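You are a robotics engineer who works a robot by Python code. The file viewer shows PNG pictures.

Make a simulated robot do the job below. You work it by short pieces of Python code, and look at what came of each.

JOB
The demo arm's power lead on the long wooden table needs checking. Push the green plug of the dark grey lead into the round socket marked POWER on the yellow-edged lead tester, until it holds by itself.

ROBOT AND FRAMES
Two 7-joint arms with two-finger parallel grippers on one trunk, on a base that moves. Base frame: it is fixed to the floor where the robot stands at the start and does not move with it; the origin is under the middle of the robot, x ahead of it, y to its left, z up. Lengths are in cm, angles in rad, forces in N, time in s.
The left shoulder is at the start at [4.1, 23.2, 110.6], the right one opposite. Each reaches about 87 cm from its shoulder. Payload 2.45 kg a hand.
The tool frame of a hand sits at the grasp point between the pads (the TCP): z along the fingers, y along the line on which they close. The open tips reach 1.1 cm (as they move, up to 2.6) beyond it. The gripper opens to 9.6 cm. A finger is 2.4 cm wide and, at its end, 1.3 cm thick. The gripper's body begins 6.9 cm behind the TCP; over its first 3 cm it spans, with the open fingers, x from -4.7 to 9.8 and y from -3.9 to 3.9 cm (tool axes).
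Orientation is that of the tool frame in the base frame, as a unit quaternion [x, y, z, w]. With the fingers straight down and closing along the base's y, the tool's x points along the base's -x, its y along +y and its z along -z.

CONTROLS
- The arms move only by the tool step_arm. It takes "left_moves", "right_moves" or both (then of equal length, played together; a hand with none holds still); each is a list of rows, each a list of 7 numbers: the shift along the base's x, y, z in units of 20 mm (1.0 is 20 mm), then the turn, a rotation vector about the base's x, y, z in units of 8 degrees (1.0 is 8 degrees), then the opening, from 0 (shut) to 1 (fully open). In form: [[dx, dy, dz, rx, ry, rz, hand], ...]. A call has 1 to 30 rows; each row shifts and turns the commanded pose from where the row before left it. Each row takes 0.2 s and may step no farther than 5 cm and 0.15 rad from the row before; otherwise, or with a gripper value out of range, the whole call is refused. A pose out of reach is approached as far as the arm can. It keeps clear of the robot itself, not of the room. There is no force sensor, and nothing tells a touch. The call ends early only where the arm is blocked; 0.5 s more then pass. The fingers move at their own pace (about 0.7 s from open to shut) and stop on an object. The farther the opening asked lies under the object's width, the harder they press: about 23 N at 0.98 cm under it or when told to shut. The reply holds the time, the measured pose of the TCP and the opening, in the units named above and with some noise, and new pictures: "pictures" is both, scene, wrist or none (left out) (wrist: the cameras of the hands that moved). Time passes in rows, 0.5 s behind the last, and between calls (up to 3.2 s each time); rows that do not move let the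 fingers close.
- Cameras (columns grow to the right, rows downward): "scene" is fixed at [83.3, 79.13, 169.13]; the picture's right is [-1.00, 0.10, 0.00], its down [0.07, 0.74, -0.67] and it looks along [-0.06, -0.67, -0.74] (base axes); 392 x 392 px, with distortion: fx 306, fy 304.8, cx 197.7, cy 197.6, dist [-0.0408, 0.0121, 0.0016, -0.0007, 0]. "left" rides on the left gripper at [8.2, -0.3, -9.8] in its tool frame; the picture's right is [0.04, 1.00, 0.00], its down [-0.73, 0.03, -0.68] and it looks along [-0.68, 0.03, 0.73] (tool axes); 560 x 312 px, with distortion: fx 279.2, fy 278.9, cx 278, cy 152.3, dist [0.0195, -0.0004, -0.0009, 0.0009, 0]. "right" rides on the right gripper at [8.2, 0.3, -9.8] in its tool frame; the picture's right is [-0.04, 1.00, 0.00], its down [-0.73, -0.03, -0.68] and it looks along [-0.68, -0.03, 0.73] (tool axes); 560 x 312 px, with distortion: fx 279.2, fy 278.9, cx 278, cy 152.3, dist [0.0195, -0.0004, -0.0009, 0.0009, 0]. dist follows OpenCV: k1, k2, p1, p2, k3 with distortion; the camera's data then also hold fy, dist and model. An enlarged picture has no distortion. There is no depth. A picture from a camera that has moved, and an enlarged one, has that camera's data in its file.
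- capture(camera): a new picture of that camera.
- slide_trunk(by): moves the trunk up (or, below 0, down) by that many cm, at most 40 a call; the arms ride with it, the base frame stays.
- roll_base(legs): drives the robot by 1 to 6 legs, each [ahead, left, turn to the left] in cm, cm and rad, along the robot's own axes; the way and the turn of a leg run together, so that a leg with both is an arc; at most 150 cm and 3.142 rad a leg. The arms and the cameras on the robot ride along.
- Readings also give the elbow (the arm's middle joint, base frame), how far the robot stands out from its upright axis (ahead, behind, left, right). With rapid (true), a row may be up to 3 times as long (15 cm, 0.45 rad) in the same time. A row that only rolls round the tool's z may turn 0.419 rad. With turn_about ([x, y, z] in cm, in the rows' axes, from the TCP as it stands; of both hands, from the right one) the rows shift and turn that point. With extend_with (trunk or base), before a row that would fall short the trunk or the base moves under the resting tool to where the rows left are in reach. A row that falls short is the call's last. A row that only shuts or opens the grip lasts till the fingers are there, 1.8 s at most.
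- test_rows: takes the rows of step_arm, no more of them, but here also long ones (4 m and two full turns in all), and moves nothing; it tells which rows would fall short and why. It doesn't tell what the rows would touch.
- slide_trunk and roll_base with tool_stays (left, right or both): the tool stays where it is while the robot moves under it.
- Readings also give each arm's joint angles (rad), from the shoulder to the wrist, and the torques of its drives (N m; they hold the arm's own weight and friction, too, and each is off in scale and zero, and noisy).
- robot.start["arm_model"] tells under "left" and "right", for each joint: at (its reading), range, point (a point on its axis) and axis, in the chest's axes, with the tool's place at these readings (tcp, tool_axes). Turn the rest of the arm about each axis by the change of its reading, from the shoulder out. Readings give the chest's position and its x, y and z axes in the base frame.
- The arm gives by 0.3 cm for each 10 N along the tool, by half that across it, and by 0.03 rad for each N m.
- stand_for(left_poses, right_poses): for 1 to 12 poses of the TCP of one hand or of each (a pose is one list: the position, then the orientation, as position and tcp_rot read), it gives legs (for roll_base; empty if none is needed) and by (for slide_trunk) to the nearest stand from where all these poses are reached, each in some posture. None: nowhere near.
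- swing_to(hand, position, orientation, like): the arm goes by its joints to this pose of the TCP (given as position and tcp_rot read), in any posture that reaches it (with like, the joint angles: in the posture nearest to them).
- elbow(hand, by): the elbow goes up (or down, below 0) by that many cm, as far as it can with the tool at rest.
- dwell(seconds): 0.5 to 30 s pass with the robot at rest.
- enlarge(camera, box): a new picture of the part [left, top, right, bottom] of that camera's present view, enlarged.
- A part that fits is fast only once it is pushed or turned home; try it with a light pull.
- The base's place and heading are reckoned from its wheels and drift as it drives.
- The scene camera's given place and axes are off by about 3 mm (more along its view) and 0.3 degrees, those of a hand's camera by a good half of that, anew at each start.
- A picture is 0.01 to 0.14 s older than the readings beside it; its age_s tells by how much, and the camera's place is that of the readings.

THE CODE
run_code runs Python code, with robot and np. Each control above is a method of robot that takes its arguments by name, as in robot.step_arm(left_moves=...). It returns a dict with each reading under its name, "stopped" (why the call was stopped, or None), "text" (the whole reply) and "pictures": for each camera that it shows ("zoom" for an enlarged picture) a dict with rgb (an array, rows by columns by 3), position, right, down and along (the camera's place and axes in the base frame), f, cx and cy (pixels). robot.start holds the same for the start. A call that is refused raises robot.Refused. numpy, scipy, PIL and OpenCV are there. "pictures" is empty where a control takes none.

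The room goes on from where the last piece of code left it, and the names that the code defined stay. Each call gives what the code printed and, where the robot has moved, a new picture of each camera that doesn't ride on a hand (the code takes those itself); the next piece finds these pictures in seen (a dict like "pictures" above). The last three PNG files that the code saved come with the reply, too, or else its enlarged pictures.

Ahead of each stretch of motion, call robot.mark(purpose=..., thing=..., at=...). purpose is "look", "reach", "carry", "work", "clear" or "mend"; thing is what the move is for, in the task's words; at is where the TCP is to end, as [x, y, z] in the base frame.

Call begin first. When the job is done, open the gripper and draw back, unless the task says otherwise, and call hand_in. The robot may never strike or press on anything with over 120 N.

Request:
begin()

```text
The code runs in /workdir/runs/start0.
time: 0.0
left_position: [39.39, 34.35, 103.16]
left_tcp_rot: [0.0, 1.0, 0.0, 0.0]
left_grip_width: 9.61
left_joint angles: [1.517, 1.203, -0.953, 2.072, -1.384, 2.012, -2.248]
left_joint torques: [13.34, 2.19, 7.12, -0.94, -0.04, -0.09, -0.05]
left_elbow: [18.93, 54.61, 109.96]
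right_position: [31.27, -1.56, 110.82]
right_tcp_rot: [0.0, 1.0, 0.0, 0.0]
right_grip_width: 9.6
right_joint angles: [1.819, 0.255, -1.031, 2.023, -1.161, 2.009, -1.241]
right_joint torques: [15.61, 1.57, 8.53, -4.0, 0.05, -0.19, -0.04]
right_elbow: [37.32, -29.44, 117.01]
trunk travel left (down, up): [-27.5, 29.2]
robot x, y, heading: [-0.25, -0.16, -0.004]
stands out: [44.8, 30.6, 62.3, 36.2]
chest position: [2.58, 0.23, 110.71]
chest axes: [[0.9947, -0.0002, -0.1024], [0.0, 1.0, -0.0022], [0.1024, 0.0022, 0.9947]]
at 0 s; pictures: scene
```

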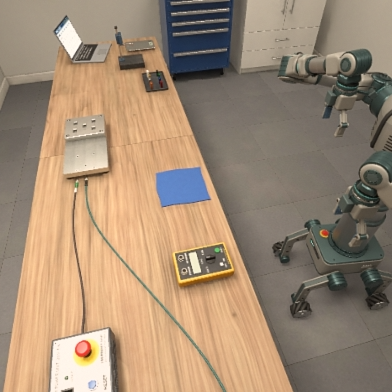

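```python
print(robot.start.keys())
for k,v in robot.start.items():
    if k not in('pictures','text'): print(k,v)
from PIL import Image
def sv(p,n): Image.fromarray(p['rgb']).save(n)
def camdata(p): return {k:v for k,v in p.items() if k!='rgb'}
print(camdata(robot.start['pictures']['scene']))
r=robot.enlarge(camera='scene',box=[165,230,245,310]); z1=r['pictures']['zoom']; sv(z1,'a.png'); print(camdata(z1),z1['rgb'].shape)
r=robot.enlarge(camera='scene',box=[50,155,120,225]); z2=r['pictures']['zoom']; sv(z2,'b.png')
r=robot.enlarge(camera='scene',box=[20,100,300,380]); z3=r['pictures']['zoom']; sv(z3,'c.png')
```

```text
dict_keys(['stopped', 'text', 'time', 'left_position', 'left_tcp_rot', 'left_grip_width', 'left_joint angles', 'left_joint torques', 'left_elbow', 'right_position', 'right_tcp_rot', 'right_grip_width', 'right_joint angles', 'right_joint torques', 'right_elbow', 'trunk travel left (down, up)', 'robot x, y, heading', 'stands out', 'chest position', 'chest axes', 'pictures', 'arm_model'])
stopped None
time 0.0
left_position [39.39, 34.35, 103.16]
left_tcp_rot [0.0, 1.0, 0.0, 0.0]
left_grip_width 9.61
left_joint angles [1.517, 1.203, -0.953, 2.072, -1.384, 2.012, -2.248]
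left_joint torques [13.34, 2.19, 7.12, -0.94, -0.04, -0.09, -0.05]
left_elbow [18.93, 54.61, 109.96]
right_position [31.27, -1.56, 110.82]
right_tcp_rot [0.0, 1.0, 0.0, 0.0]
right_grip_width 9.6
right_joint angles [1.819, 0.255, -1.031, 2.023, -1.161, 2.009, -1.241]
right_joint torques [15.61, 1.57, 8.53, -4.0, 0.05, -0.19, -0.04]
right_elbow [37.32, -29.44, 117.01]
trunk travel left (down, up) [-27.5, 29.2]
robot x, y, heading [-0.25, -0.16, -0.004]
stands out [44.8, 30.6, 62.3, 36.2]
chest position [2.58, 0.23, 110.71]
chest axes [[0.9947, -0.0002, -0.1024], [0.0, 1.0, -0.0022], [0.1024, 0.0022, 0.9947]]
arm_model {'left': {'at': [1.51704, 1.20306, -0.95278, 2.07188, -1.3837, 2.01149, -2.24781], 'range': [[-1.15192, 2.96706], [-0.40143, 2.56563], [-2.56563, 2.56563], [0.03491, 2.51327], [-2.86234, 2.86234], [-2.00713, 2.00713], [-3.00197, 3.00197]], 'point': [[1.56, 15.9, 0.13], [1.55, 23.0, 0.14], [5.25, 32.61, -0.02], [16.27, 54.13, 1.24], [23.64, 49.03, 6.87], [34.83, 33.82, 17.24], [35.41, 33.84, 11.77]], 'axis': [[0.0002, -1.0, -0.0022], [0.0498, -0.0022, 0.9988], [-0.3589, -0.9332, 0.0159], [0.4995, -0.2064, -0.8414], [-0.5192, 0.7062, -0.4814], [0.7743, 0.6271, 0.0848], [-0.1057, -0.0039, 0.9944]], 'slides': [False, False, False, False, False, False, False], 'tcp': [37.01, 33.9, -3.31], 'tool_axes': [[-0.9944, -0.0008, -0.1057], [-0.0013, 1.0, 0.0038], [0.1057, 0.0039, -0.9944]]}, 'right': {'at': [1.81776, 0.25464, -1.03166, 2.02266, -1.16082, 2.00852, -1.24163], 'range': [[-1.15192, 2.96706], [-0.40143, 2.56563], [-2.56563, 2.56563], [0.03491, 2.51327], [-2.86234, 2.86234], [-2.00713, 2.00713], [-3.00197, 3.00197]], 'point': [[1.56, -16.38, 0.06], [1.56, -23.48, 0.04], [11.22, -26.08, 2.51], [33.99, -29.61, 9.95], [33.26, -20.52, 15.32], [26.02, -2.08, 23.78],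 [26.6, -2.06, 18.31]], 'axis': [[0.0002, -1.0, -0.0022], [0.2483, 0.0022, -0.9687], [0.9375, -0.2522, 0.2397], [-0.3382, -0.4987, 0.7981], [-0.3359, 0.8561, 0.3927], [-0.941, -0.3229, -0.1011], [0.1059, 0.0025, -0.9944]], 'slides': [False, False, False, False, False, False, False], 'tcp': [28.21, -2.03, 3.24], 'tool_axes': [[-0.9944, 0.0004, -0.1059], [0.0002, 1.0, 0.0026], [0.1059, 0.0025, -0.9944]]}}
{'position': array([ 83.3 ,  79.13, 169.13]), 'right': array([-0.9955,  0.095 ,  0.    ]), 'down': array([ 0.0705,  0.7392, -0.6698]), 'along': array([-0.0636, -0.6668, -0.7425]), 'f': 306.0, 'cx': 197.7, 'cy': 197.6, 'fy': 304.8, 'dist': array([-0.0408,  0.0121,  0.0016, -0.0007,  0.    ]), 'model': 'radial', 'age_s': 0.027}
{'position': array([ 83.3 ,  79.13, 169.13]), 'right': array([-0.9955,  0.095 ,  0.    ]), 'down': array([ 0.0705,  0.7392, -0.6698]), 'along': array([-0.0636, -0.6668, -0.7425]), 'f': 1484.0, 'cx': 160.0, 'cy': -157.9, 'age_s': 0.027} (392, 392, 3)
at 0 s; pictures: a.png, b.png, c.png
```

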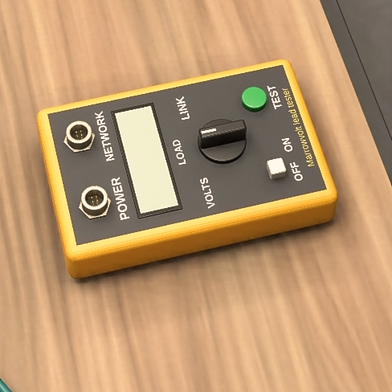

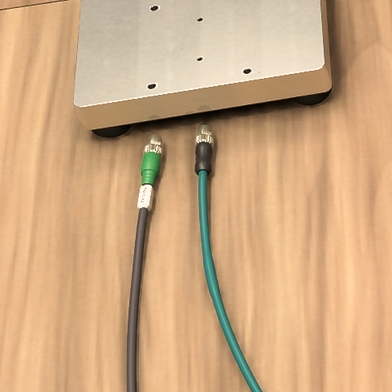

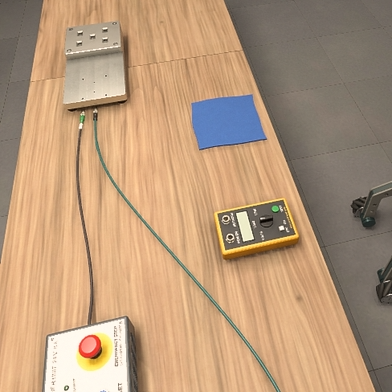

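```python
def zoom(cam,box,n,up=2):
    r=robot.enlarge(camera=cam,box=box); z=r['pictures']['zoom']
    im=Image.fromarray(z['rgb']); im=im.resize((im.width*up,im.height*up),Image.LANCZOS); im.save(n); return z
z4=zoom('scene',[62,168,98,204],'a.png')
z5=zoom('scene',[170,248,202,280],'b.png')
z6=zoom('scene',[0,196,196,392],'c.png')
print(camdata(z4),camdata(z5),camdata(z6))
```

```text
{'position': array([ 83.3 ,  79.13, 169.13]), 'right': array([-0.9955,  0.095 ,  0.    ]), 'down': array([ 0.0705,  0.7392, -0.6698]), 'along': array([-0.0636, -0.6668, -0.7425]), 'f': 3268.8, 'cx': 1460.4, 'cy': 321.9, 'age_s': 0.027} {'position': array([ 83.3 ,  79.13, 169.13]), 'right': array([-0.9955,  0.095 ,  0.    ]), 'down': array([ 0.0705,  0.7392, -0.6698]), 'along': array([-0.0636, -0.6668, -0.7425]), 'f': 3723.5, 'cx': 338.4, 'cy': -616.4, 'age_s': 0.027} {'position': array([ 83.3 ,  79.13, 169.13]), 'right': array([-0.9955,  0.095 ,  0.    ]), 'down': array([ 0.0705,  0.7392, -0.6698]), 'along': array([-0.0636, -0.6668, -0.7425]), 'f': 596.1, 'cx': 394.4, 'cy': 3.5, 'age_s': 0.027}
at 0 s; pictures: a.png, b.png, c.png
```

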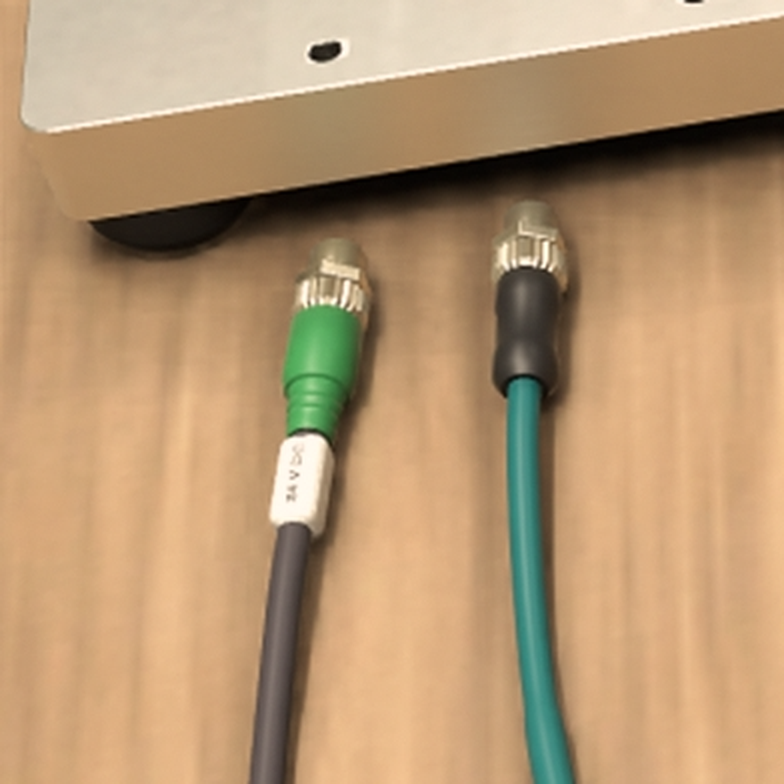

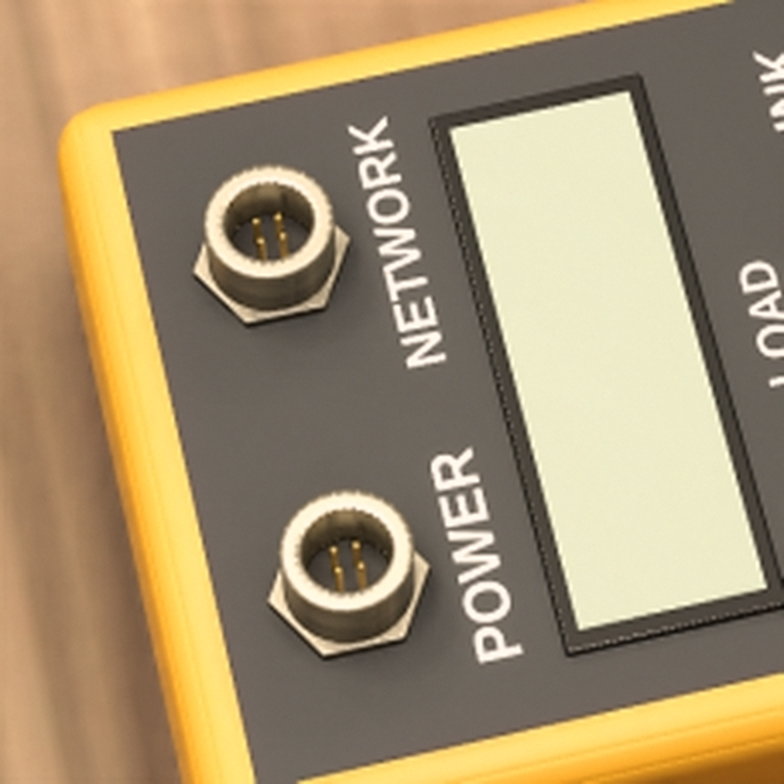

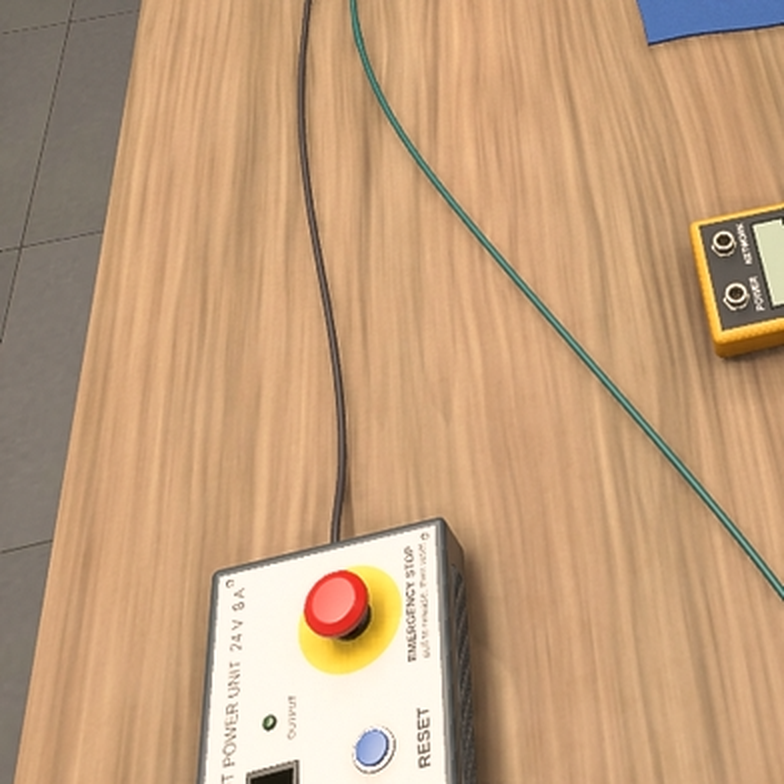

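```python
L0=robot.capture(camera='left')['pictures']['left']; R0=robot.capture(camera='right')['pictures']['right']
def svu(p,n,up=2):
    im=Image.fromarray(p['rgb']); im.resize((im.width*up,im.height*up),Image.LANCZOS).save(n)
svu(L0,'a.png'); svu(R0,'b.png'); S0=robot.capture(camera='scene')['pictures']['scene']; svu(S0,'c.png',3)
print(camdata(L0)); print(camdata(R0))
```

```text
{'position': array([ 31.25,  33.97, 112.81]), 'right': array([-0.0403,  0.9992, -0.0018]), 'down': array([0.7343, 0.0308, 0.6781]), 'along': array([ 0.6777,  0.026 , -0.735 ]), 'f': 279.2, 'cx': 278.0, 'cy': 152.3, 'fy': 278.9, 'dist': array([ 0.0195, -0.0004, -0.0009,  0.0009,  0.    ]), 'model': 'radial', 'age_s': 0.016}
{'position': array([ 23.16,  -1.1 , 120.51]), 'right': array([ 0.0398,  0.9992, -0.0014]), 'down': array([ 0.7329, -0.0282,  0.6798]), 'along': array([ 0.6792, -0.0281, -0.7334]), 'f': 279.2, 'cx': 278.0, 'cy': 152.3, 'fy': 278.9, 'dist': array([ 0.0195, -0.0004, -0.0009,  0.0009,  0.    ]), 'model': 'radial', 'age_s': 0.042}
at 0 s; pictures: a.png, b.png, c.png
```

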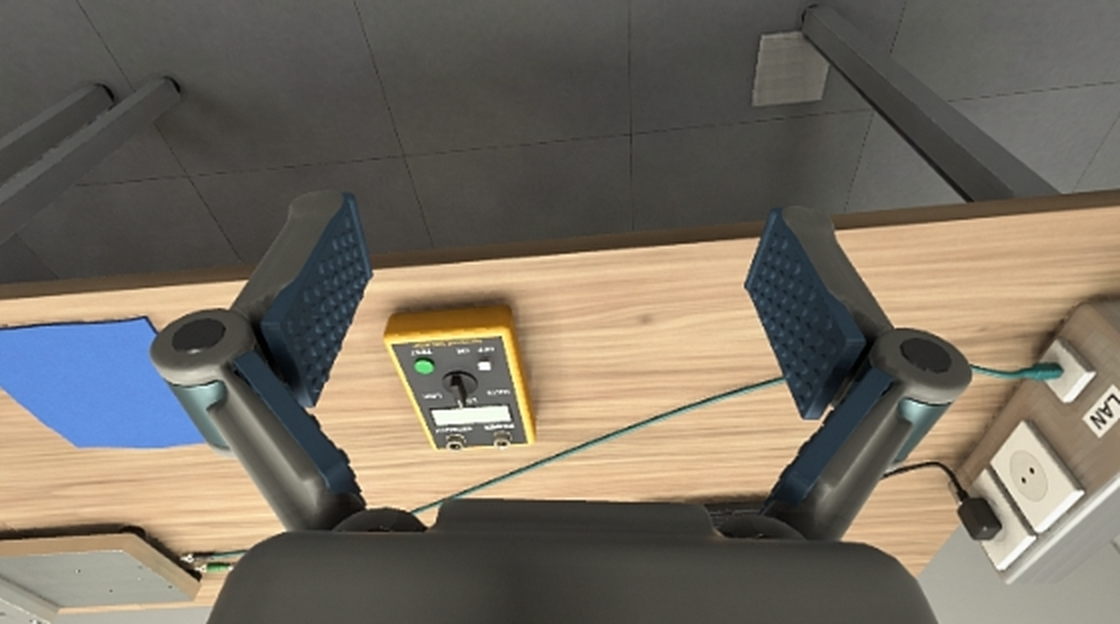

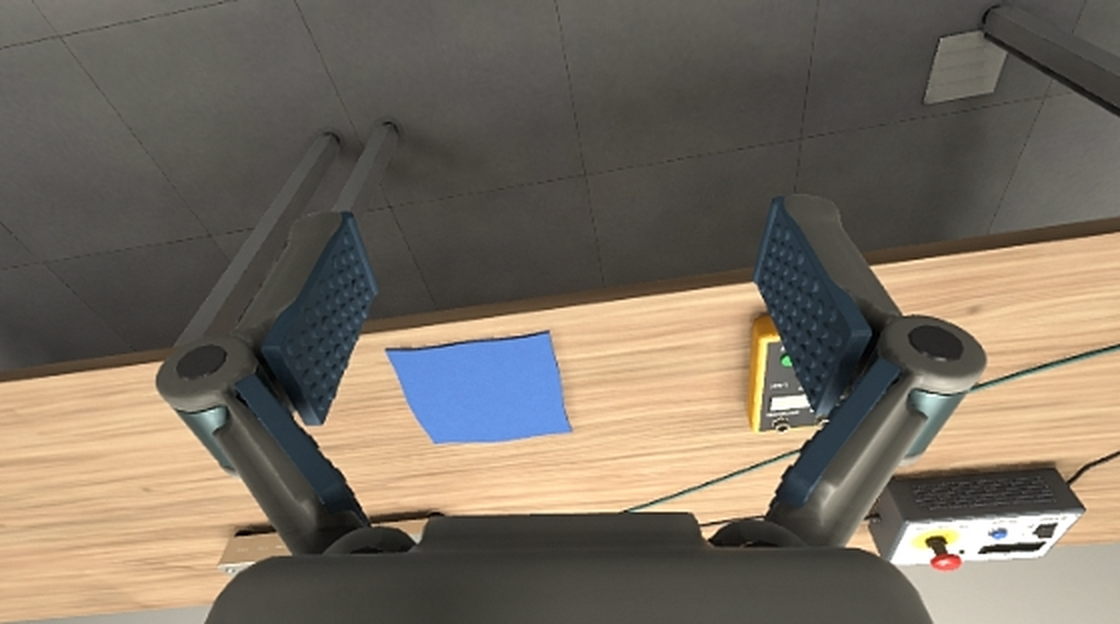

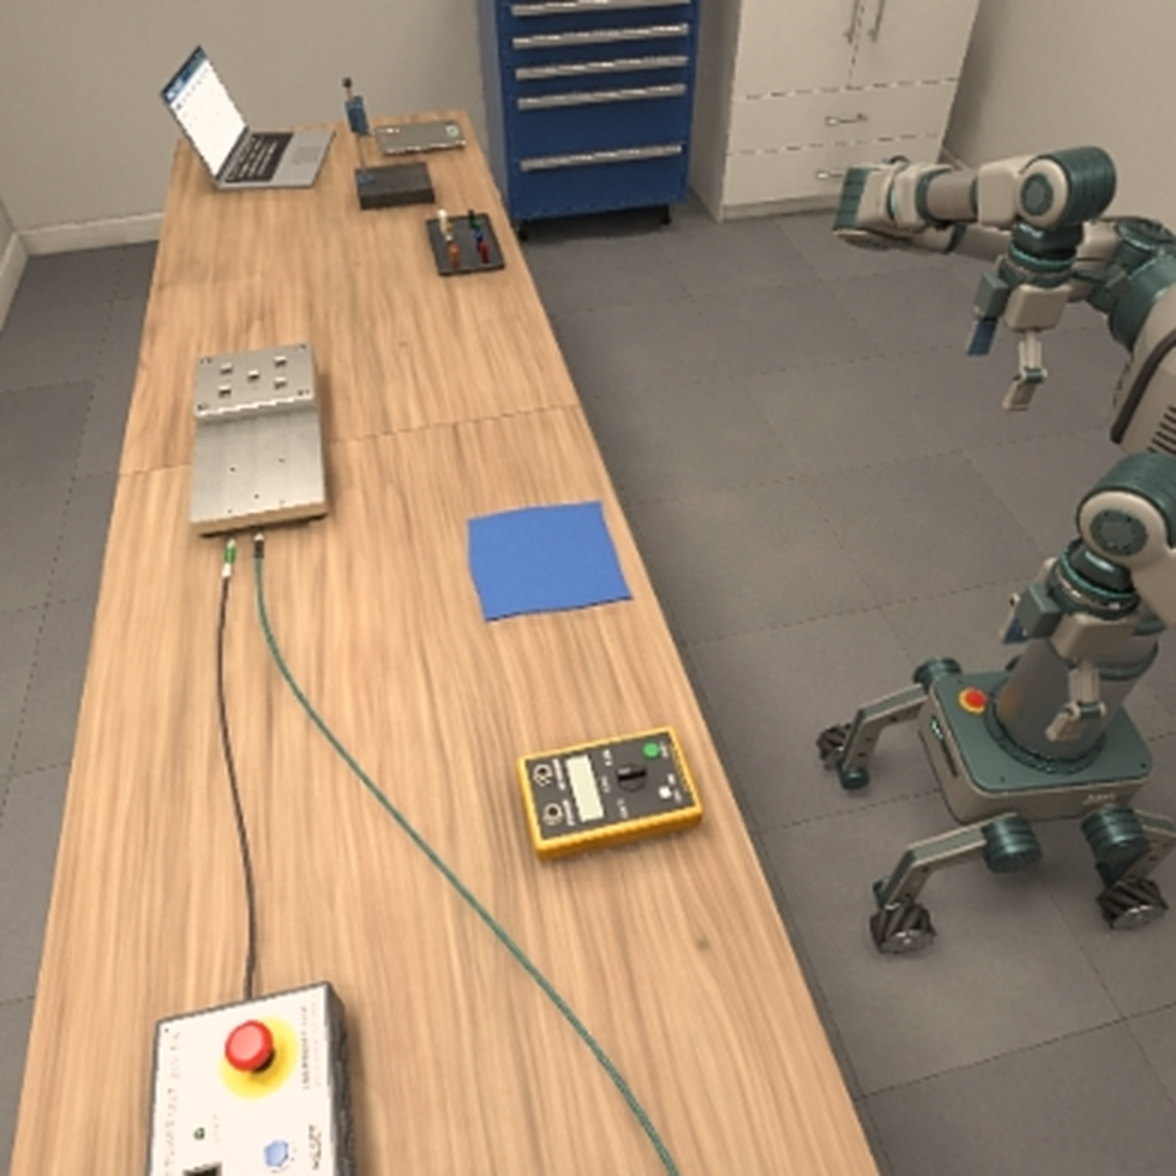

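```python
zl1=zoom('left',[180,140,290,235],'a.png',2)
zl2=zoom('left',[70,255,140,305],'b.png',2)
zr1=zoom('right',[360,150,440,230],'c.png',2)
for z in (zl1,zl2,zr1): print(camdata(z), z['rgb'].shape)
```

```text
{'position': array([ 31.25,  33.97, 112.81]), 'right': array([-0.0403,  0.9992, -0.0018]), 'down': array([0.7343, 0.0308, 0.6781]), 'along': array([ 0.6777,  0.026 , -0.735 ]), 'f': 916.5, 'cx': 420.9, 'cy': 40.3, 'age_s': 0.016} (312, 560, 3)
{'position': array([ 31.25,  33.97, 112.81]), 'right': array([-0.0403,  0.9992, -0.0018]), 'down': array([0.7343, 0.0308, 0.6781]), 'along': array([ 0.6777,  0.026 , -0.735 ]), 'f': 1747.0, 'cx': 1352.8, 'cy': -637.6, 'age_s': 0.016} (312, 560, 3)
{'position': array([ 23.16,  -1.1 , 120.51]), 'right': array([ 0.0398,  0.9992, -0.0014]), 'down': array([ 0.7329, -0.0282,  0.6798]), 'along': array([ 0.6792, -0.0281, -0.7334]), 'f': 1089.9, 'cx': -193.2, 'cy': 8.9, 'age_s': 0.042} (312, 560, 3)
at 0 s; pictures: a.png, b.png, c.png
```

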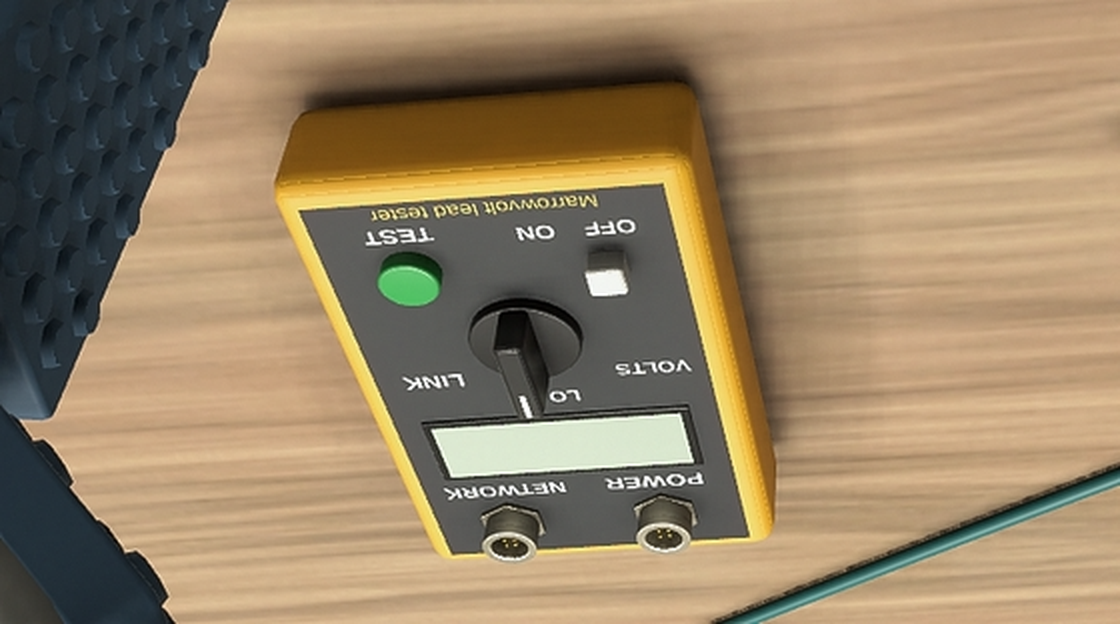

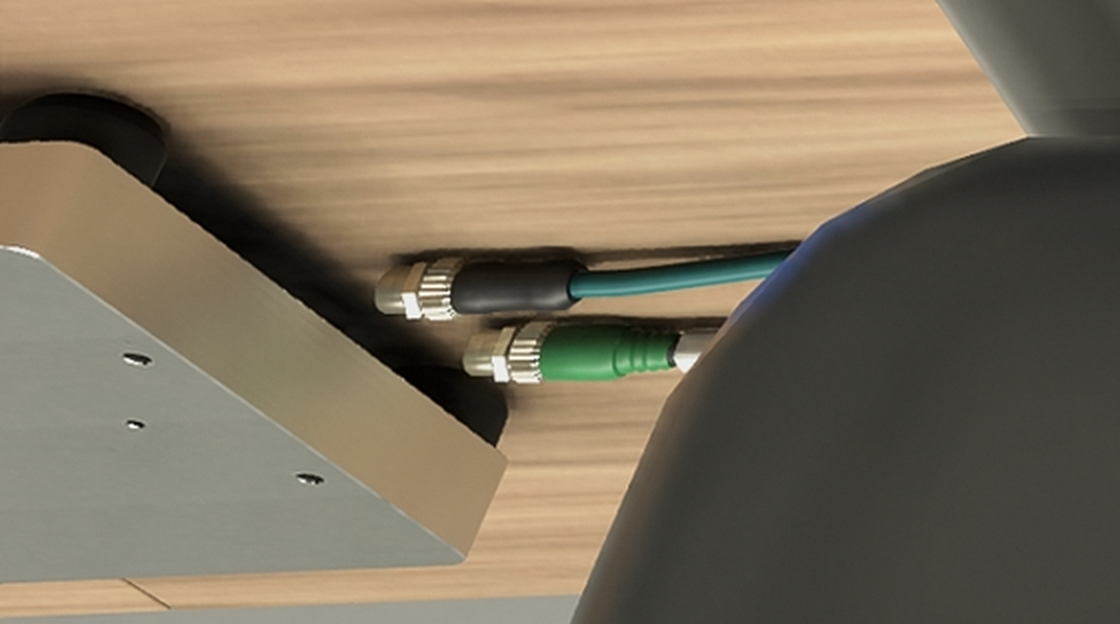

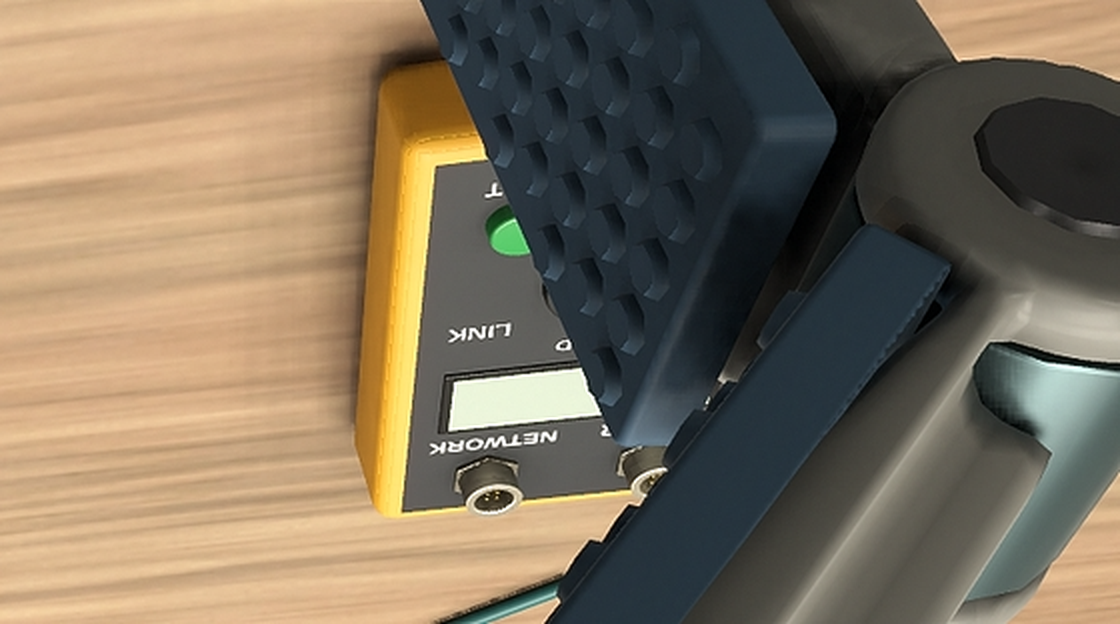

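```python
import cv2
from scipy.spatial.transform import Rotation as Rot
np.set_printoptions(precision=3,suppress=True,linewidth=150)
def ray(p,u,v,up=1):
    u=(u+0.5)/up-0.5; v=(v+0.5)/up-0.5
    if 'dist' in p:
        K=np.array([[p['f'],0,p['cx']],[0,p['fy'],p['cy']],[0,0,1]])
        x,y=cv2.undistortPoints(np.array([[[u,v]]],float),K,np.array(p['dist'])).ravel()
    else: x=(u-p['cx'])/p['f']; y=(v-p['cy'])/p['f']
    d=p['along']+x*p['right']+y*p['down']
    return np.array(p['position'],float),d/np.linalg.norm(d)
def tri(*rays):
    A=np.zeros((3,3));b=np.zeros(3)
    for o,d in rays:
        M=np.eye(3)-np.outer(d,d);A+=M;b+=M@o
    X=np.linalg.solve(A,b)
    return X,[round(float(np.linalg.norm(np.cross(X-o,d))),3) for o,d in rays]
def onz(r,z): o,d=r; return o+d*(z-o[2])/d[2]
def proj(p,X,up=1):
    d=np.array(X,float)-p['position']; x=d@p['right']/(d@p['along']); y=d@p['down']/(d@p['along'])
    if 'dist' in p:
        K=np.array([[p['f'],0,p['cx']],[0,p['fy'],p['cy']],[0,0,1]])
        uv=cv2.projectPoints(np.array([[x,y,1.0]]),np.zeros(3),np.zeros(3),K,np.array(p['dist']))[0].ravel()
    else: uv=np.array([p['cx']+p['f']*x,p['cy']+p['f']*y])
    return (uv+0.5)*up-0.5
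print('POWER',tri(ray(z5,347,552,2),ray(zl1,663,537,2)))
print('NET',tri(ray(z5,269,222,2),ray(zl1,510,545,2),ray(zr1,493,498,2)))
print('NET s+l',tri(ray(z5,269,222,2),ray(zl1,510,545,2)))
print('NET r+l',tri(ray(zr1,493,498,2),ray(zl1,510,545,2)))
print('panel corner',tri(ray(z5,112,131,2),ray(zl1,452,555,2),ray(zr1,403,511,2)))
print('green front',tri(ray(z4,328,322,2),ray(zl2,541,352,2)))
print('green rear',tri(ray(z4,311,425,2),ray(zl2,675,351,2)))
print('green tip',tri(ray(z4,338,258,2),ray(zl2,470,355,2)))
print('black rear',tri(ray(z4,524,378,2),ray(zl2,574,285,2)))
print('plate hole',tri(ray(z4,325,50,2),ray(zl2,310,479,2)))
print('cloth c',tri(ray(S0,600,502,3),ray(R0,387,349,2)))
print('cloth c',tri(ray(S0,631,599,3),ray(R0,549,331,2),ray(L0,148,317,2)))
print('cloth c',tri(ray(S0,487,621,3),ray(R0,572,432,2)))
print('estop',tri(ray(S0,249,1044,3),ray(R0,946,563,2)))
```

```text
POWER (array([83.008, 30.004, 79.001]), [0.155, 0.155])
NET (array([83.74 , 24.959, 79.092]), [0.203, 0.235, 0.077])
NET s+l (array([83.75 , 24.916, 78.999]), [0.212, 0.212])
NET r+l (array([83.932, 25.074, 78.897]), [0.126, 0.126])
panel corner (array([85.849, 22.718, 78.141]), [0.217, 0.201, 0.061])
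green front (array([126.907, -19.211,  74.657]), [0.223, 0.223])
green rear (array([126.627, -15.805,  74.82 ]), [0.437, 0.437])
green tip (array([126.989, -21.029,  74.725]), [0.209, 0.209])
black rear (array([122.615, -16.868,  74.797]), [0.363, 0.363])
plate hole (array([126.715, -23.512,  78.048]), [0.324, 0.324])
cloth c (array([ 72.423, -23.937,  74.687]), [0.362, 0.362])
cloth c (array([70.205, -3.982, 74.282]), [0.459, 0.091, 0.382])
cloth c (array([89.992, -1.73 , 74.953]), [0.134, 0.134])
estop (array([110.587,  53.024,  85.   ]), [0.112, 0.112])
at 0 s; pictures: none, as the robot has not moved
```

```python
ZT=74.0
for n,uv in dict(e1=(580,405),e2=(700,690),e3=(885,1170),f1=(120,473),f2=(15,1150),pl1=(191,524),pl2=(327,516),cab0=(251,998),cab1=(250,900),cab2=(236,800),cab3=(221,690),cab4=(226,580),g1=(262,610),g2=(300,700),g3=(420,840),g4=(560,1000),g5=(670,1170)).items():
    print(n,onz(ray(S0,*uv,3),ZT+(4 if n.startswith('pl') else 0.3 if n[0] in 'cg' else 0)))
for n,uv in dict(t1=(518,757),t2=(672,727),t3=(703,812),t4=(537,846),knob=(630,770)).items(): print(n,onz(ray(S0,*uv,3),78))
for n,uv in dict(p1=(157,1020),p2=(330,983)).items(): print(n,onz(ray(S0,*uv,3),82))
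print('legs',onz(ray(L0,812,15,2),0),onz(ray(L0,168,85,2),0),onz(ray(L0,103,93,2),0),onz(ray(R0,992,15,2),0),onz(ray(R0,390,130,2),0),onz(ray(R0,330,140,2),0))
print('floorbox',onz(ray(L0,760,35,2),0),onz(ray(L0,825,100,2),0))
print('wheels',onz(ray(S0,900,925,3),6),onz(ray(S0,840,745,3),6),onz(ray(S0,1130,900,3),6))
def Rtool(z,x):
    z=np.array(z,float);z/=np.linalg.norm(z);x=np.array(x,float);x-=z*(x@z);x/=np.linalg.norm(x)
    return Rot.from_matrix(np.c_[x,np.cross(z,x),z])
def poses(tilt,yaw,opt='A'):
    t=np.radians(tilt)
    Rg=Rtool([0,-np.sin(t),-np.cos(t)],[0,1,0] if opt=='A' else [0,-1,0])
    pg=np.array([126.8,-18.2,74.75])-Rg.apply([0,0,1.9])
    Ri=Rot.from_euler('z',yaw,degrees=True)*Rot.from_euler('x',90,degrees=True)*Rg
    pi=np.array([83,30,81.5])-Ri.apply([0,0,1.9])
    return list(pg)+list(Rg.as_quat()),list(pi)+list(Ri.as_quat())
for hand in('left','right'):
  for tilt,yaw in((15,-135),(15,-90),(15,0),(15,-45)):
    g,i=poses(tilt,yaw)
    r=robot.stand_for(**{hand+'_poses':[g,i]}); print(hand,tilt,yaw,r if r is None else r.get('text'))
  r=robot.stand_for(**{hand+'_poses':[g]}); print(hand,'grasp only',r)
zoom('scene',[260,190,392,322],'a.png'); zoom('scene',[310,80,380,150],'b.png'); zoom('scene',[315,180,392,257],'c.png')
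```

```text
e1 [ 73.391 -50.262  74.   ]
e2 [63.276 11.494 74.   ]
e3 [55.718 65.86  74.   ]
f1 [148.347 -39.703  74.   ]
f2 [134.365  57.016  74.   ]
pl1 [132.268 -21.91   78.   ]
pl2 [112.69  -21.649  78.   ]
cab0 [114.594  45.18   74.3  ]
cab1 [116.221  34.724  74.3  ]
cab2 [119.686  22.238  74.3  ]
cab3 [124.202   5.942  74.3  ]
cab4 [126.91  -13.675  74.3  ]
g1 [120.936  -7.407  74.3  ]
g2 [113.89    8.475  74.3  ]
g3 [98.167 29.282 74.3  ]
g4 [83.752 48.165 74.3  ]
g5 [75.004 63.934 74.3  ]
t1 [86.636 21.766 78.   ]
t2 [68.343 19.362 78.   ]
t3 [66.625 30.79  78.   ]
t4 [85.057 33.103 78.   ]
knob [73.995 24.708 78.   ]
p1 [120.34   49.187  82.   ]
p2 [104.897  47.195  82.   ]
legs [60.582 82.036  0.   ] [ 78.662 -42.204   0.   ] [ 80.978 -55.875   0.   ] [60.608 82.577  0.   ] [ 79.019 -41.415   0.   ] [ 80.946 -55.796   0.   ]
floorbox [64.297 73.519  0.   ] [76.128 90.31   0.   ]
wheels [21.705 18.787  6.   ] [ 22.209 -19.996   6.   ] [-22.77   18.693   6.   ]
left 15 -135 legs: [[60.0, -15.0, 0.0], [0.0, 0.0, -0.524]]
by: -10.0
left 15 -90 legs: [[60.0, -15.0, 0.0], [0.0, 0.0, -0.524]]
by: -10.0
left 15 0 legs: [[60.0, -30.0, 0.0], [0.0, 0.0, -0.524]]
by: 0.0
left 15 -45 legs: [[60.0, -30.0, 0.0], [0.0, 0.0, -0.524]]
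by: 0.0
left grasp only {'stopped': None, 'text': 'legs: [[60.0, -15.0, 0.0], [0.0, 0.0, -0.524]]\nby: -10.0', 'legs': [[60.0, -15.0, 0.0], [0.0, 0.0, -0.524]], 'by': -10.0, 'pictures': {}}
right 15 -135 legs: [[52.5, 7.5, 0.0], [0.0, 0.0, 1.047]]
by: -10.0
right 15 -90 legs: [[52.5, 0.0, 0.0], [0.0, 0.0, 1.047]]
by: -10.0
right 15 0 legs: [[60.0, -15.0, 0.0], [0.0, 0.0, 0.524]]
by: -10.0
right 15 -45 legs: [[60.0, -15.0, 0.0], [0.0, 0.0, 0.524]]
by: -10.0
right grasp only {'stopped': None, 'text': 'legs: [[60.0, -15.0, 0.0], [0.0, 0.0, 0.524]]\nby: -10.0', 'legs': [[60.0, -15.0, 0.0], [0.0, 0.0, 0.524]], 'by': -10.0, 'pictures': {}}
at 0 s; pictures: scene, a.png, b.png, c.png
```

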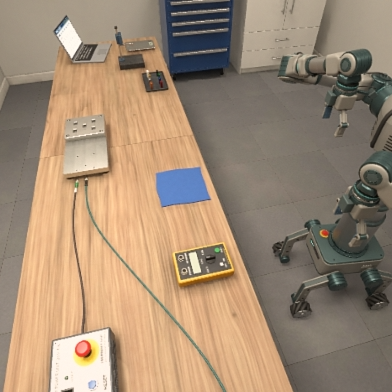

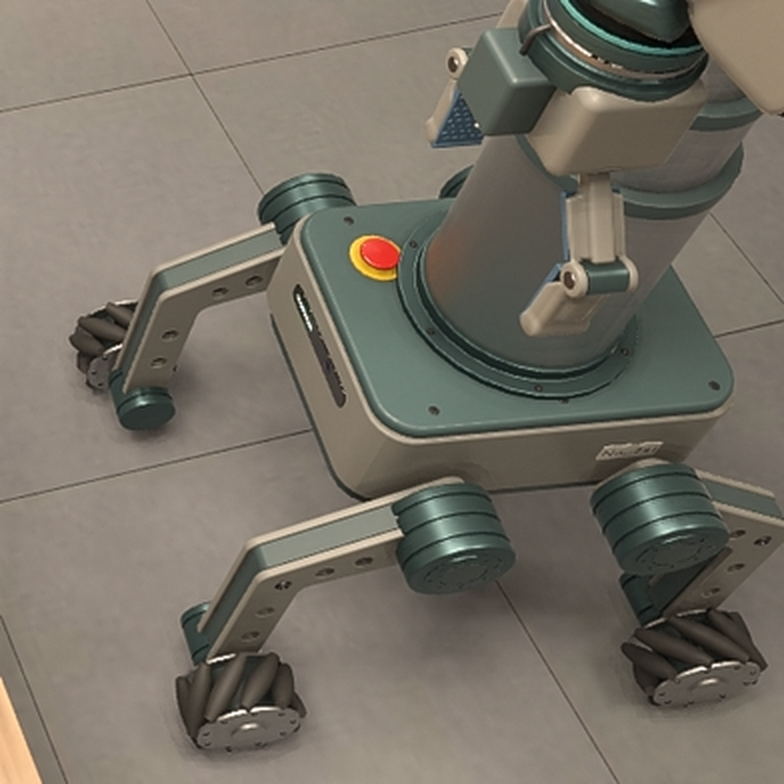

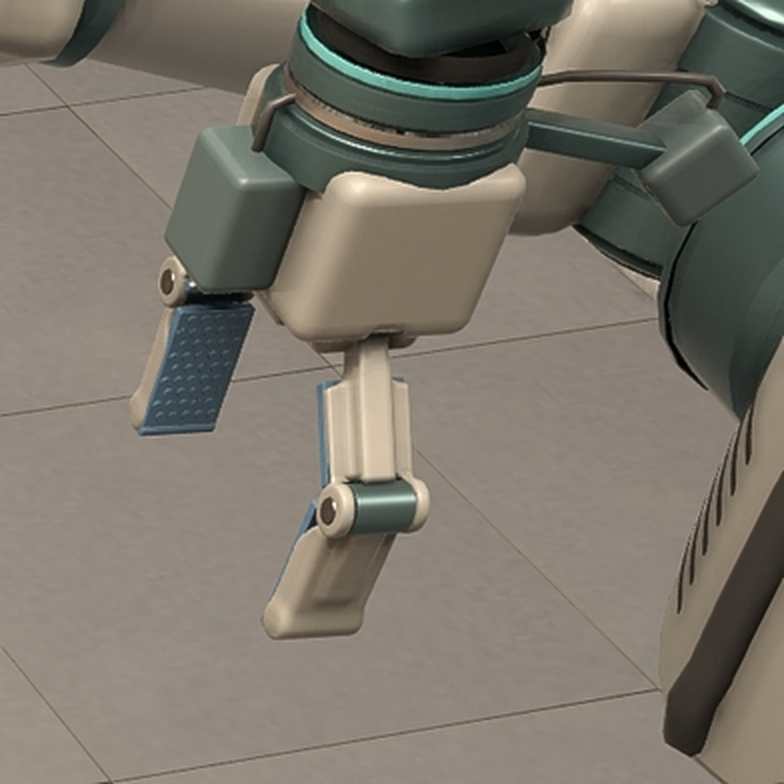

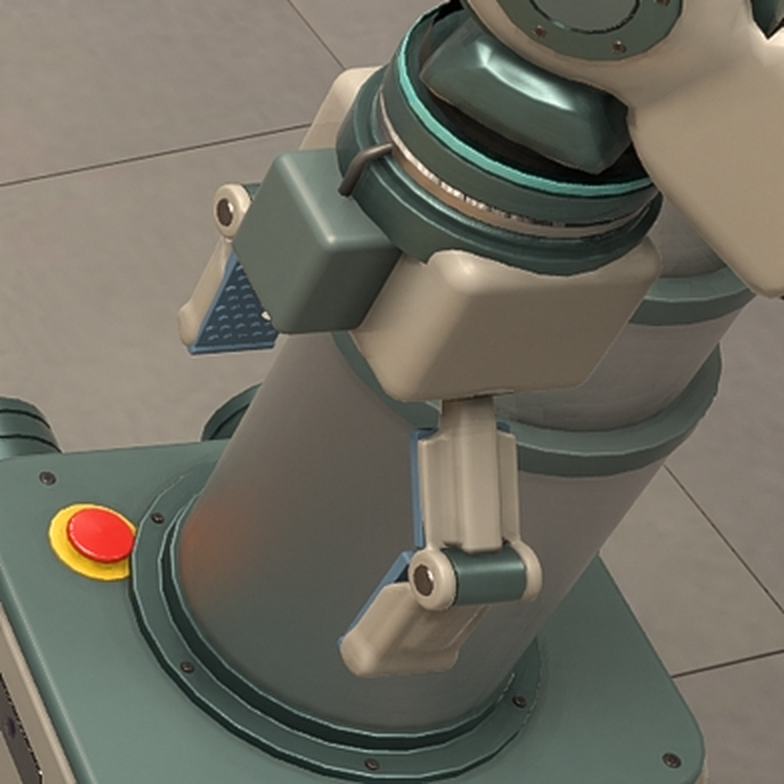

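```python
from scipy.optimize import least_squares
AM=robot.start['arm_model']
CH0=np.array(robot.start['chest position']); CA0=np.array(robot.start['chest axes']).T
def fk(hand,q):
    m=AM[hand]; R=np.eye(3); t=np.zeros(3); pts=[]
    for i in range(7):
        a=np.array(m['axis'][i]); a/=np.linalg.norm(a); p=np.array(m['point'][i])
        pts.append(R@p+t)
        Ri=Rot.from_rotvec(a*(q[i]-m['at'][i])).as_matrix()
        t=t+R@(p-Ri@p); R=R@Ri
    return R@np.array(m['tcp'])+t, R@np.array(m['tool_axes']).T, np.array(pts)
p,R,pts=fk('left',AM['left']['at']); print(CH0+CA0@p, CA0@R)
def chest(stand):
    x,y,th,by=stand; Rz=Rot.from_euler('z',th).as_matrix()
    return np.array([x,y,by])+Rz@(CH0+np.array([0.25,0.16,0])), Rz@CA0
def ik(hand,stand,pos,Rm,q0,w=0.3):
    c,A=chest(stand); pl=A.T@(np.array(pos)-c); Rl=A.T@Rm
    rg=np.array(AM[hand]['range']); mid=rg.mean(1); half=(rg[:,1]-rg[:,0])/2
    def f(q):
        p,R,_=fk(hand,q)
        return np.r_[p-pl,30*Rot.from_matrix(Rl.T@R).as_rotvec(),w*((q-mid)/half)**3]
    s=least_squares(f,np.clip(q0,rg[:,0]+1e-3,rg[:,1]-1e-3),bounds=(rg[:,0],rg[:,1]),max_nfev=60)
    q=s.x; err=np.linalg.norm(f(q)[:6]); pts=c+fk(hand,q)[2]@A.T
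    return q,err,np.minimum(q-rg[:,0],rg[:,1]-q),pts
from scipy.spatial.transform import Slerp
def follow(hand,stand,P,q0,n=4):
    out=[];q=np.array(q0)
    for (p0,r0),(p1,r1) in zip(P[:-1],P[1:]):
        sl=Slerp([0,1],Rot.concatenate([r0,r1]))
        for s in np.linspace(0,1,n+1)[1:]:
            q,e,m,pts=ik(hand,stand,p0+(p1-p0)*s,sl(s).as_matrix(),q)
        out.append((q,e,m,pts))
    return out
def startpose(hand,stand):
    c,A=chest(stand); p,R,_=fk(hand,AM[hand]['at']); return c+A@p,Rot.from_matrix(A@R)
def PP(l): return np.array(l[:3]),Rot.from_quat(l[3:])
for hand,stands in(('left',[(50,-20,-0.6,-5),(48,-8,-0.8,-5)]),('right',[(48,0,0.8,-5),(47,-8,1.2,-5),(49,-15,1.0,-5)])):
  for st in stands:
    for yaw in (-135,-90,-45,0):
        g,i=poses(15,yaw)
        o=follow(hand,st,[startpose(hand,st),PP(g),PP(i)],AM[hand]['at'])
        print(hand,st,yaw,'G',o[0][0].round(2),round(o[0][1],2),'I',o[1][0].round(2),round(o[1][1],2),o[1][3][3].round(0))
```

```text
[ 39.055  34.115 103.553] [[-1.    -0.001  0.003]
 [-0.001  1.     0.002]
 [-0.003  0.002 -1.   ]]
left (50, -20, -0.6, -5) -135 G [ 2.07  0.91 -2.57  1.66 -1.83  0.56 -3.  ] 14.43 I [-0.91  0.94 -2.57  0.03 -2.86  2.01 -2.  ] 21.43 [66. 30. 96.]
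left (50, -20, -0.6, -5) -90 G [ 2.07  0.91 -2.57  1.66 -1.83  0.56 -3.  ] 14.43 I [-0.77  0.71 -2.57  0.03 -2.86  1.99 -2.07] 23.26 [60. 27. 90.]
left (50, -20, -0.6, -5) -45 G [ 2.07  0.91 -2.57  1.66 -1.83  0.56 -3.  ] 14.43 I [ 1.01  1.47 -2.57  2.23 -2.86  2.01 -2.97] 16.45 [ 88.  23. 101.]
left (50, -20, -0.6, -5) 0 G [ 2.07  0.91 -2.57  1.66 -1.83  0.56 -3.  ] 14.43 I [-0.68  2.16 -0.76  2.49 -2.21  1.56 -2.68] 0.01 [ 95.  14. 116.]
left (48, -8, -0.8, -5) -135 G [ 2.08  0.97 -2.57  1.59 -1.72  0.6  -3.  ] 13.17 I [-0.83  0.75 -2.57  0.03 -2.86  2.01 -2.11] 26.24 [68. 37. 92.]
left (48, -8, -0.8, -5) -90 G [ 2.08  0.97 -2.57  1.59 -1.72  0.6  -3.  ] 13.17 I [ 0.7   1.1  -2.57  2.05 -2.86  2.01 -2.81] 29.55 [94. 21. 90.]
left (48, -8, -0.8, -5) -45 G [ 2.08  0.97 -2.57  1.59 -1.72  0.6  -3.  ] 13.17 I [-1.15  1.87 -0.63  2.51 -2.86  2.01 -2.62] 9.09 [ 98.  22. 106.]
left (48, -8, -0.8, -5) 0 G [ 2.08  0.97 -2.57  1.59 -1.72  0.6  -3.  ] 13.17 I [ 1.35  1.46 -2.57  2.45 -2.01  2.01 -2.5 ] 7.79 [ 95.  26. 101.]
right (48, 0, 0.8, -5) -135 G [ 1.45  1.29 -1.57  1.07 -1.74  1.51 -0.97] 0.0 I [ 1.86 -0.4  -2.44  1.2  -1.26  2.01  2.88] 3.61 [ 78.  20. 109.]
right (48, 0, 0.8, -5) -90 G [ 1.45  1.29 -1.57  1.07 -1.74  1.51 -0.97] 0.0 I [ 1.88 -0.32 -2.31  1.75 -1.89  2.01  2.85] 0.01 [ 80.  19. 110.]
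right (48, 0, 0.8, -5) -45 G [ 1.45  1.29 -1.57  1.07 -1.74  1.51 -0.97] 0.0 I [ 1.83  0.04 -2.39  2.28 -2.86  1.94  2.53] 0.01 [ 91.  12. 109.]
right (48, 0, 0.8, -5) 0 G [ 1.45  1.29 -1.57  1.07 -1.74  1.51 -0.97] 0.0 I [ 0.02  0.24 -0.27  2.32 -2.48  0.91 -0.35] 0.01 [ 73. -18.  72.]
right (47, -8, 1.2, -5) -135 G [ 0.11  1.87 -0.88  1.23 -1.13  1.08 -0.95] 0.0 I [ 1.84 -0.12 -2.57  1.15 -1.15  2.01  2.89] 2.28 [ 77.  21. 109.]
right (47, -8, 1.2, -5) -90 G [ 0.11  1.87 -0.88  1.23 -1.13  1.08 -0.95] 0.0 I [ 1.92 -0.04 -2.45  1.75 -1.76  1.94  2.91] 0.01 [ 79.  20. 112.]
right (47, -8, 1.2, -5) -45 G [ 0.11  1.87 -0.88  1.23 -1.13  1.08 -0.95] 0.0 I [ 1.84  0.34 -2.45  2.3  -2.77  2.    2.61] 0.01 [ 91.  15. 109.]
right (47, -8, 1.2, -5) 0 G [ 0.11  1.87 -0.88  1.23 -1.13  1.08 -0.95] 0.0 I [ 0.62  1.23 -1.14  2.38 -0.42 -0.74 -1.62] 0.0 [102. -16.  94.]
right (49, -15, 1.0, -5) -135 G [ 1.42  1.36 -1.53  1.2  -1.72  1.55 -0.71] 0.0 I [ 1.73 -0.4  -2.56  0.73 -1.32  2.01  2.58] 7.77 [ 75.  10. 105.]
right (49, -15, 1.0, -5) -90 G [ 1.42  1.36 -1.53  1.2  -1.72  1.55 -0.71] 0.0 I [ 1.71 -0.28 -2.24  1.22 -2.08  2.01  2.48] 0.01 [ 78.  10. 105.]
right (49, -15, 1.0, -5) -45 G [ 1.42  1.36 -1.53  1.2  -1.72  1.55 -0.71] 0.0 I [ 1.79  0.08 -2.28  1.93 -2.76  1.76  2.38] 0.01 [ 90.   5. 108.]
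right (49, -15, 1.0, -5) 0 G [ 1.42  1.36 -1.53  1.2  -1.72  1.55 -0.71] 0.0 I [ 0.23  0.12 -0.31  2.08 -2.73  0.87 -0.19] 0.01 [ 78. -19.  72.]
at 0 s; pictures: none, as the robot has not moved
```

```python
def rows_between(p0,r0,p1,r1,n,g):
    d=(np.array(p1)-p0)/n/2; w=(r1*r0.inv()).as_rotvec()/n/np.radians(8)
    return [list(map(float,np.r_[d,w,g]))]*n
def asif(stand,p,r):
    x,y,th,by=stand; Rz=Rot.from_euler('z',-0.004-th)
    return Rz.apply(np.array(p)-[x,y,by])+[-0.25,-0.16,0], Rz*r
p0=np.array(robot.start['right_position']); r0=Rot.from_quat(robot.start['right_tcp_rot'])
for st in [(48,-12,0.8,0),(49,-20,0.8,0),(48,-12,1.0,0),(49,-20,1.0,0),(48,-18,1.2,0),(47,-18,1.0,0),(49,-20,1.0,-8)]:
  for yaw in (0,-20):
    g,i=poses(15,yaw); pg,rg=PP(g); pi,ri=PP(i)
    W=[(pg+[0,3,10],rg,8),(pg,rg,2),(pg+[-2,8,14],rg,3),(pi+[0,0,8],ri,10),(pi,ri,2),(pi+[0,-8,4],ri,2)]
    rows=[];pc,rc=p0,r0
    for p,r,n in W:
        p,r=asif(st,p,r); rows+=rows_between(pc,rc,p,r,n,0.4); pc,rc=p,r
    t=robot.test_rows(right_moves=rows); print(st,yaw,t['text'][:600])
print(t)
```

```text
(48, -12, 0.8, 0) 0 every row is in reach
(48, -12, 0.8, 0) -20 right hand would fall short: row 22, 23, 24, 25, 26, 27 (row 22: joint 5 at its end (1 is at the shoulder); short by 3.0 cm and 0.087 rad; another posture of the arm reaches the last pose; with extend_with the robot looks for a place from which the rows are in reach)
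(49, -20, 0.8, 0) 0 every row is in reach
(49, -20, 0.8, 0) -20 right hand would fall short: row 22, 23, 24, 25, 26, 27 (row 22: joint 5 at its end (1 is at the shoulder); short by 2.6 cm and 0.07 rad; another posture of the arm reaches the last pose; with extend_with the robot looks for a place from which the rows are in reach)
(48, -12, 1.0, 0) 0 every row is in reach
(48, -12, 1.0, 0) -20 right hand would fall short: row 22, 23, 24, 25, 26, 27 (row 22: joint 5 at its end (1 is at the shoulder); short by 4.5 cm and 0.14 rad; another posture of the arm reaches the last pose; with extend_with the robot looks for a place from which the rows are in reach)
(49, -20, 1.0, 0) 0 every row is in reach
(49, -20, 1.0, 0) -20 right hand would fall short: row 22, 23, 24, 25, 26, 27 (row 22: joint 5 at its end (1 is at the shoulder); short by 3.6 cm and 0.105 rad; another posture of the arm reaches the last pose; with extend_with the robot looks for a place from which the rows are in reach)
(48, -18, 1.2, 0) 0 every row is in reach
(48, -18, 1.2, 0) -20 right hand would fall short: row 22, 23, 24, 25, 26, 27 (row 22: joint 5 at its end (1 is at the shoulder); short by 4.6 cm and 0.14 rad; another posture of the arm reaches the last pose; with extend_with the robot looks for a place from which the rows are in reach)
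(47, -18, 1.0, 0) 0 every row is in reach
(47, -18, 1.0, 0) -20 right hand would fall short: row 22, 23, 24, 25, 26, 27 (row 22: joint 5 at its end (1 is at the shoulder); short by 3.6 cm and 0.105 rad; another posture of the arm reaches the last pose; with extend_with the robot looks for a place from which the rows are in reach)
(49, -20, 1.0, -8) 0 every row is in reach
(49, -20, 1.0, -8) -20 right hand would fall short: row 23, 24, 25, 26, 27 (row 23: joint 5 at its end (1 is at the shoulder); short by 3.4 cm and 0.105 rad; another posture of the arm reaches the last pose; with extend_with the robot looks for a place from which the rows are in reach)
{'stopped': None, 'text': 'right hand would fall short: row 23, 24, 25, 26, 27 (row 23: joint 5 at its end (1 is at the shoulder); short by 3.4 cm and 0.105 rad; another posture of the arm reaches the last pose; with extend_with the robot looks for a place from which the rows are in reach)', 'right hand would fall short': 'row 23, 24, 25, 26, 27 (row 23: joint 5 at its end (1 is at the shoulder); short by 3.4 cm and 0.105 rad; another posture of the arm reaches the last pose; with extend_with the robot looks for a place from which the rows are in reach)', 'pictures': {}}
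at 0 s; pictures: scene
```

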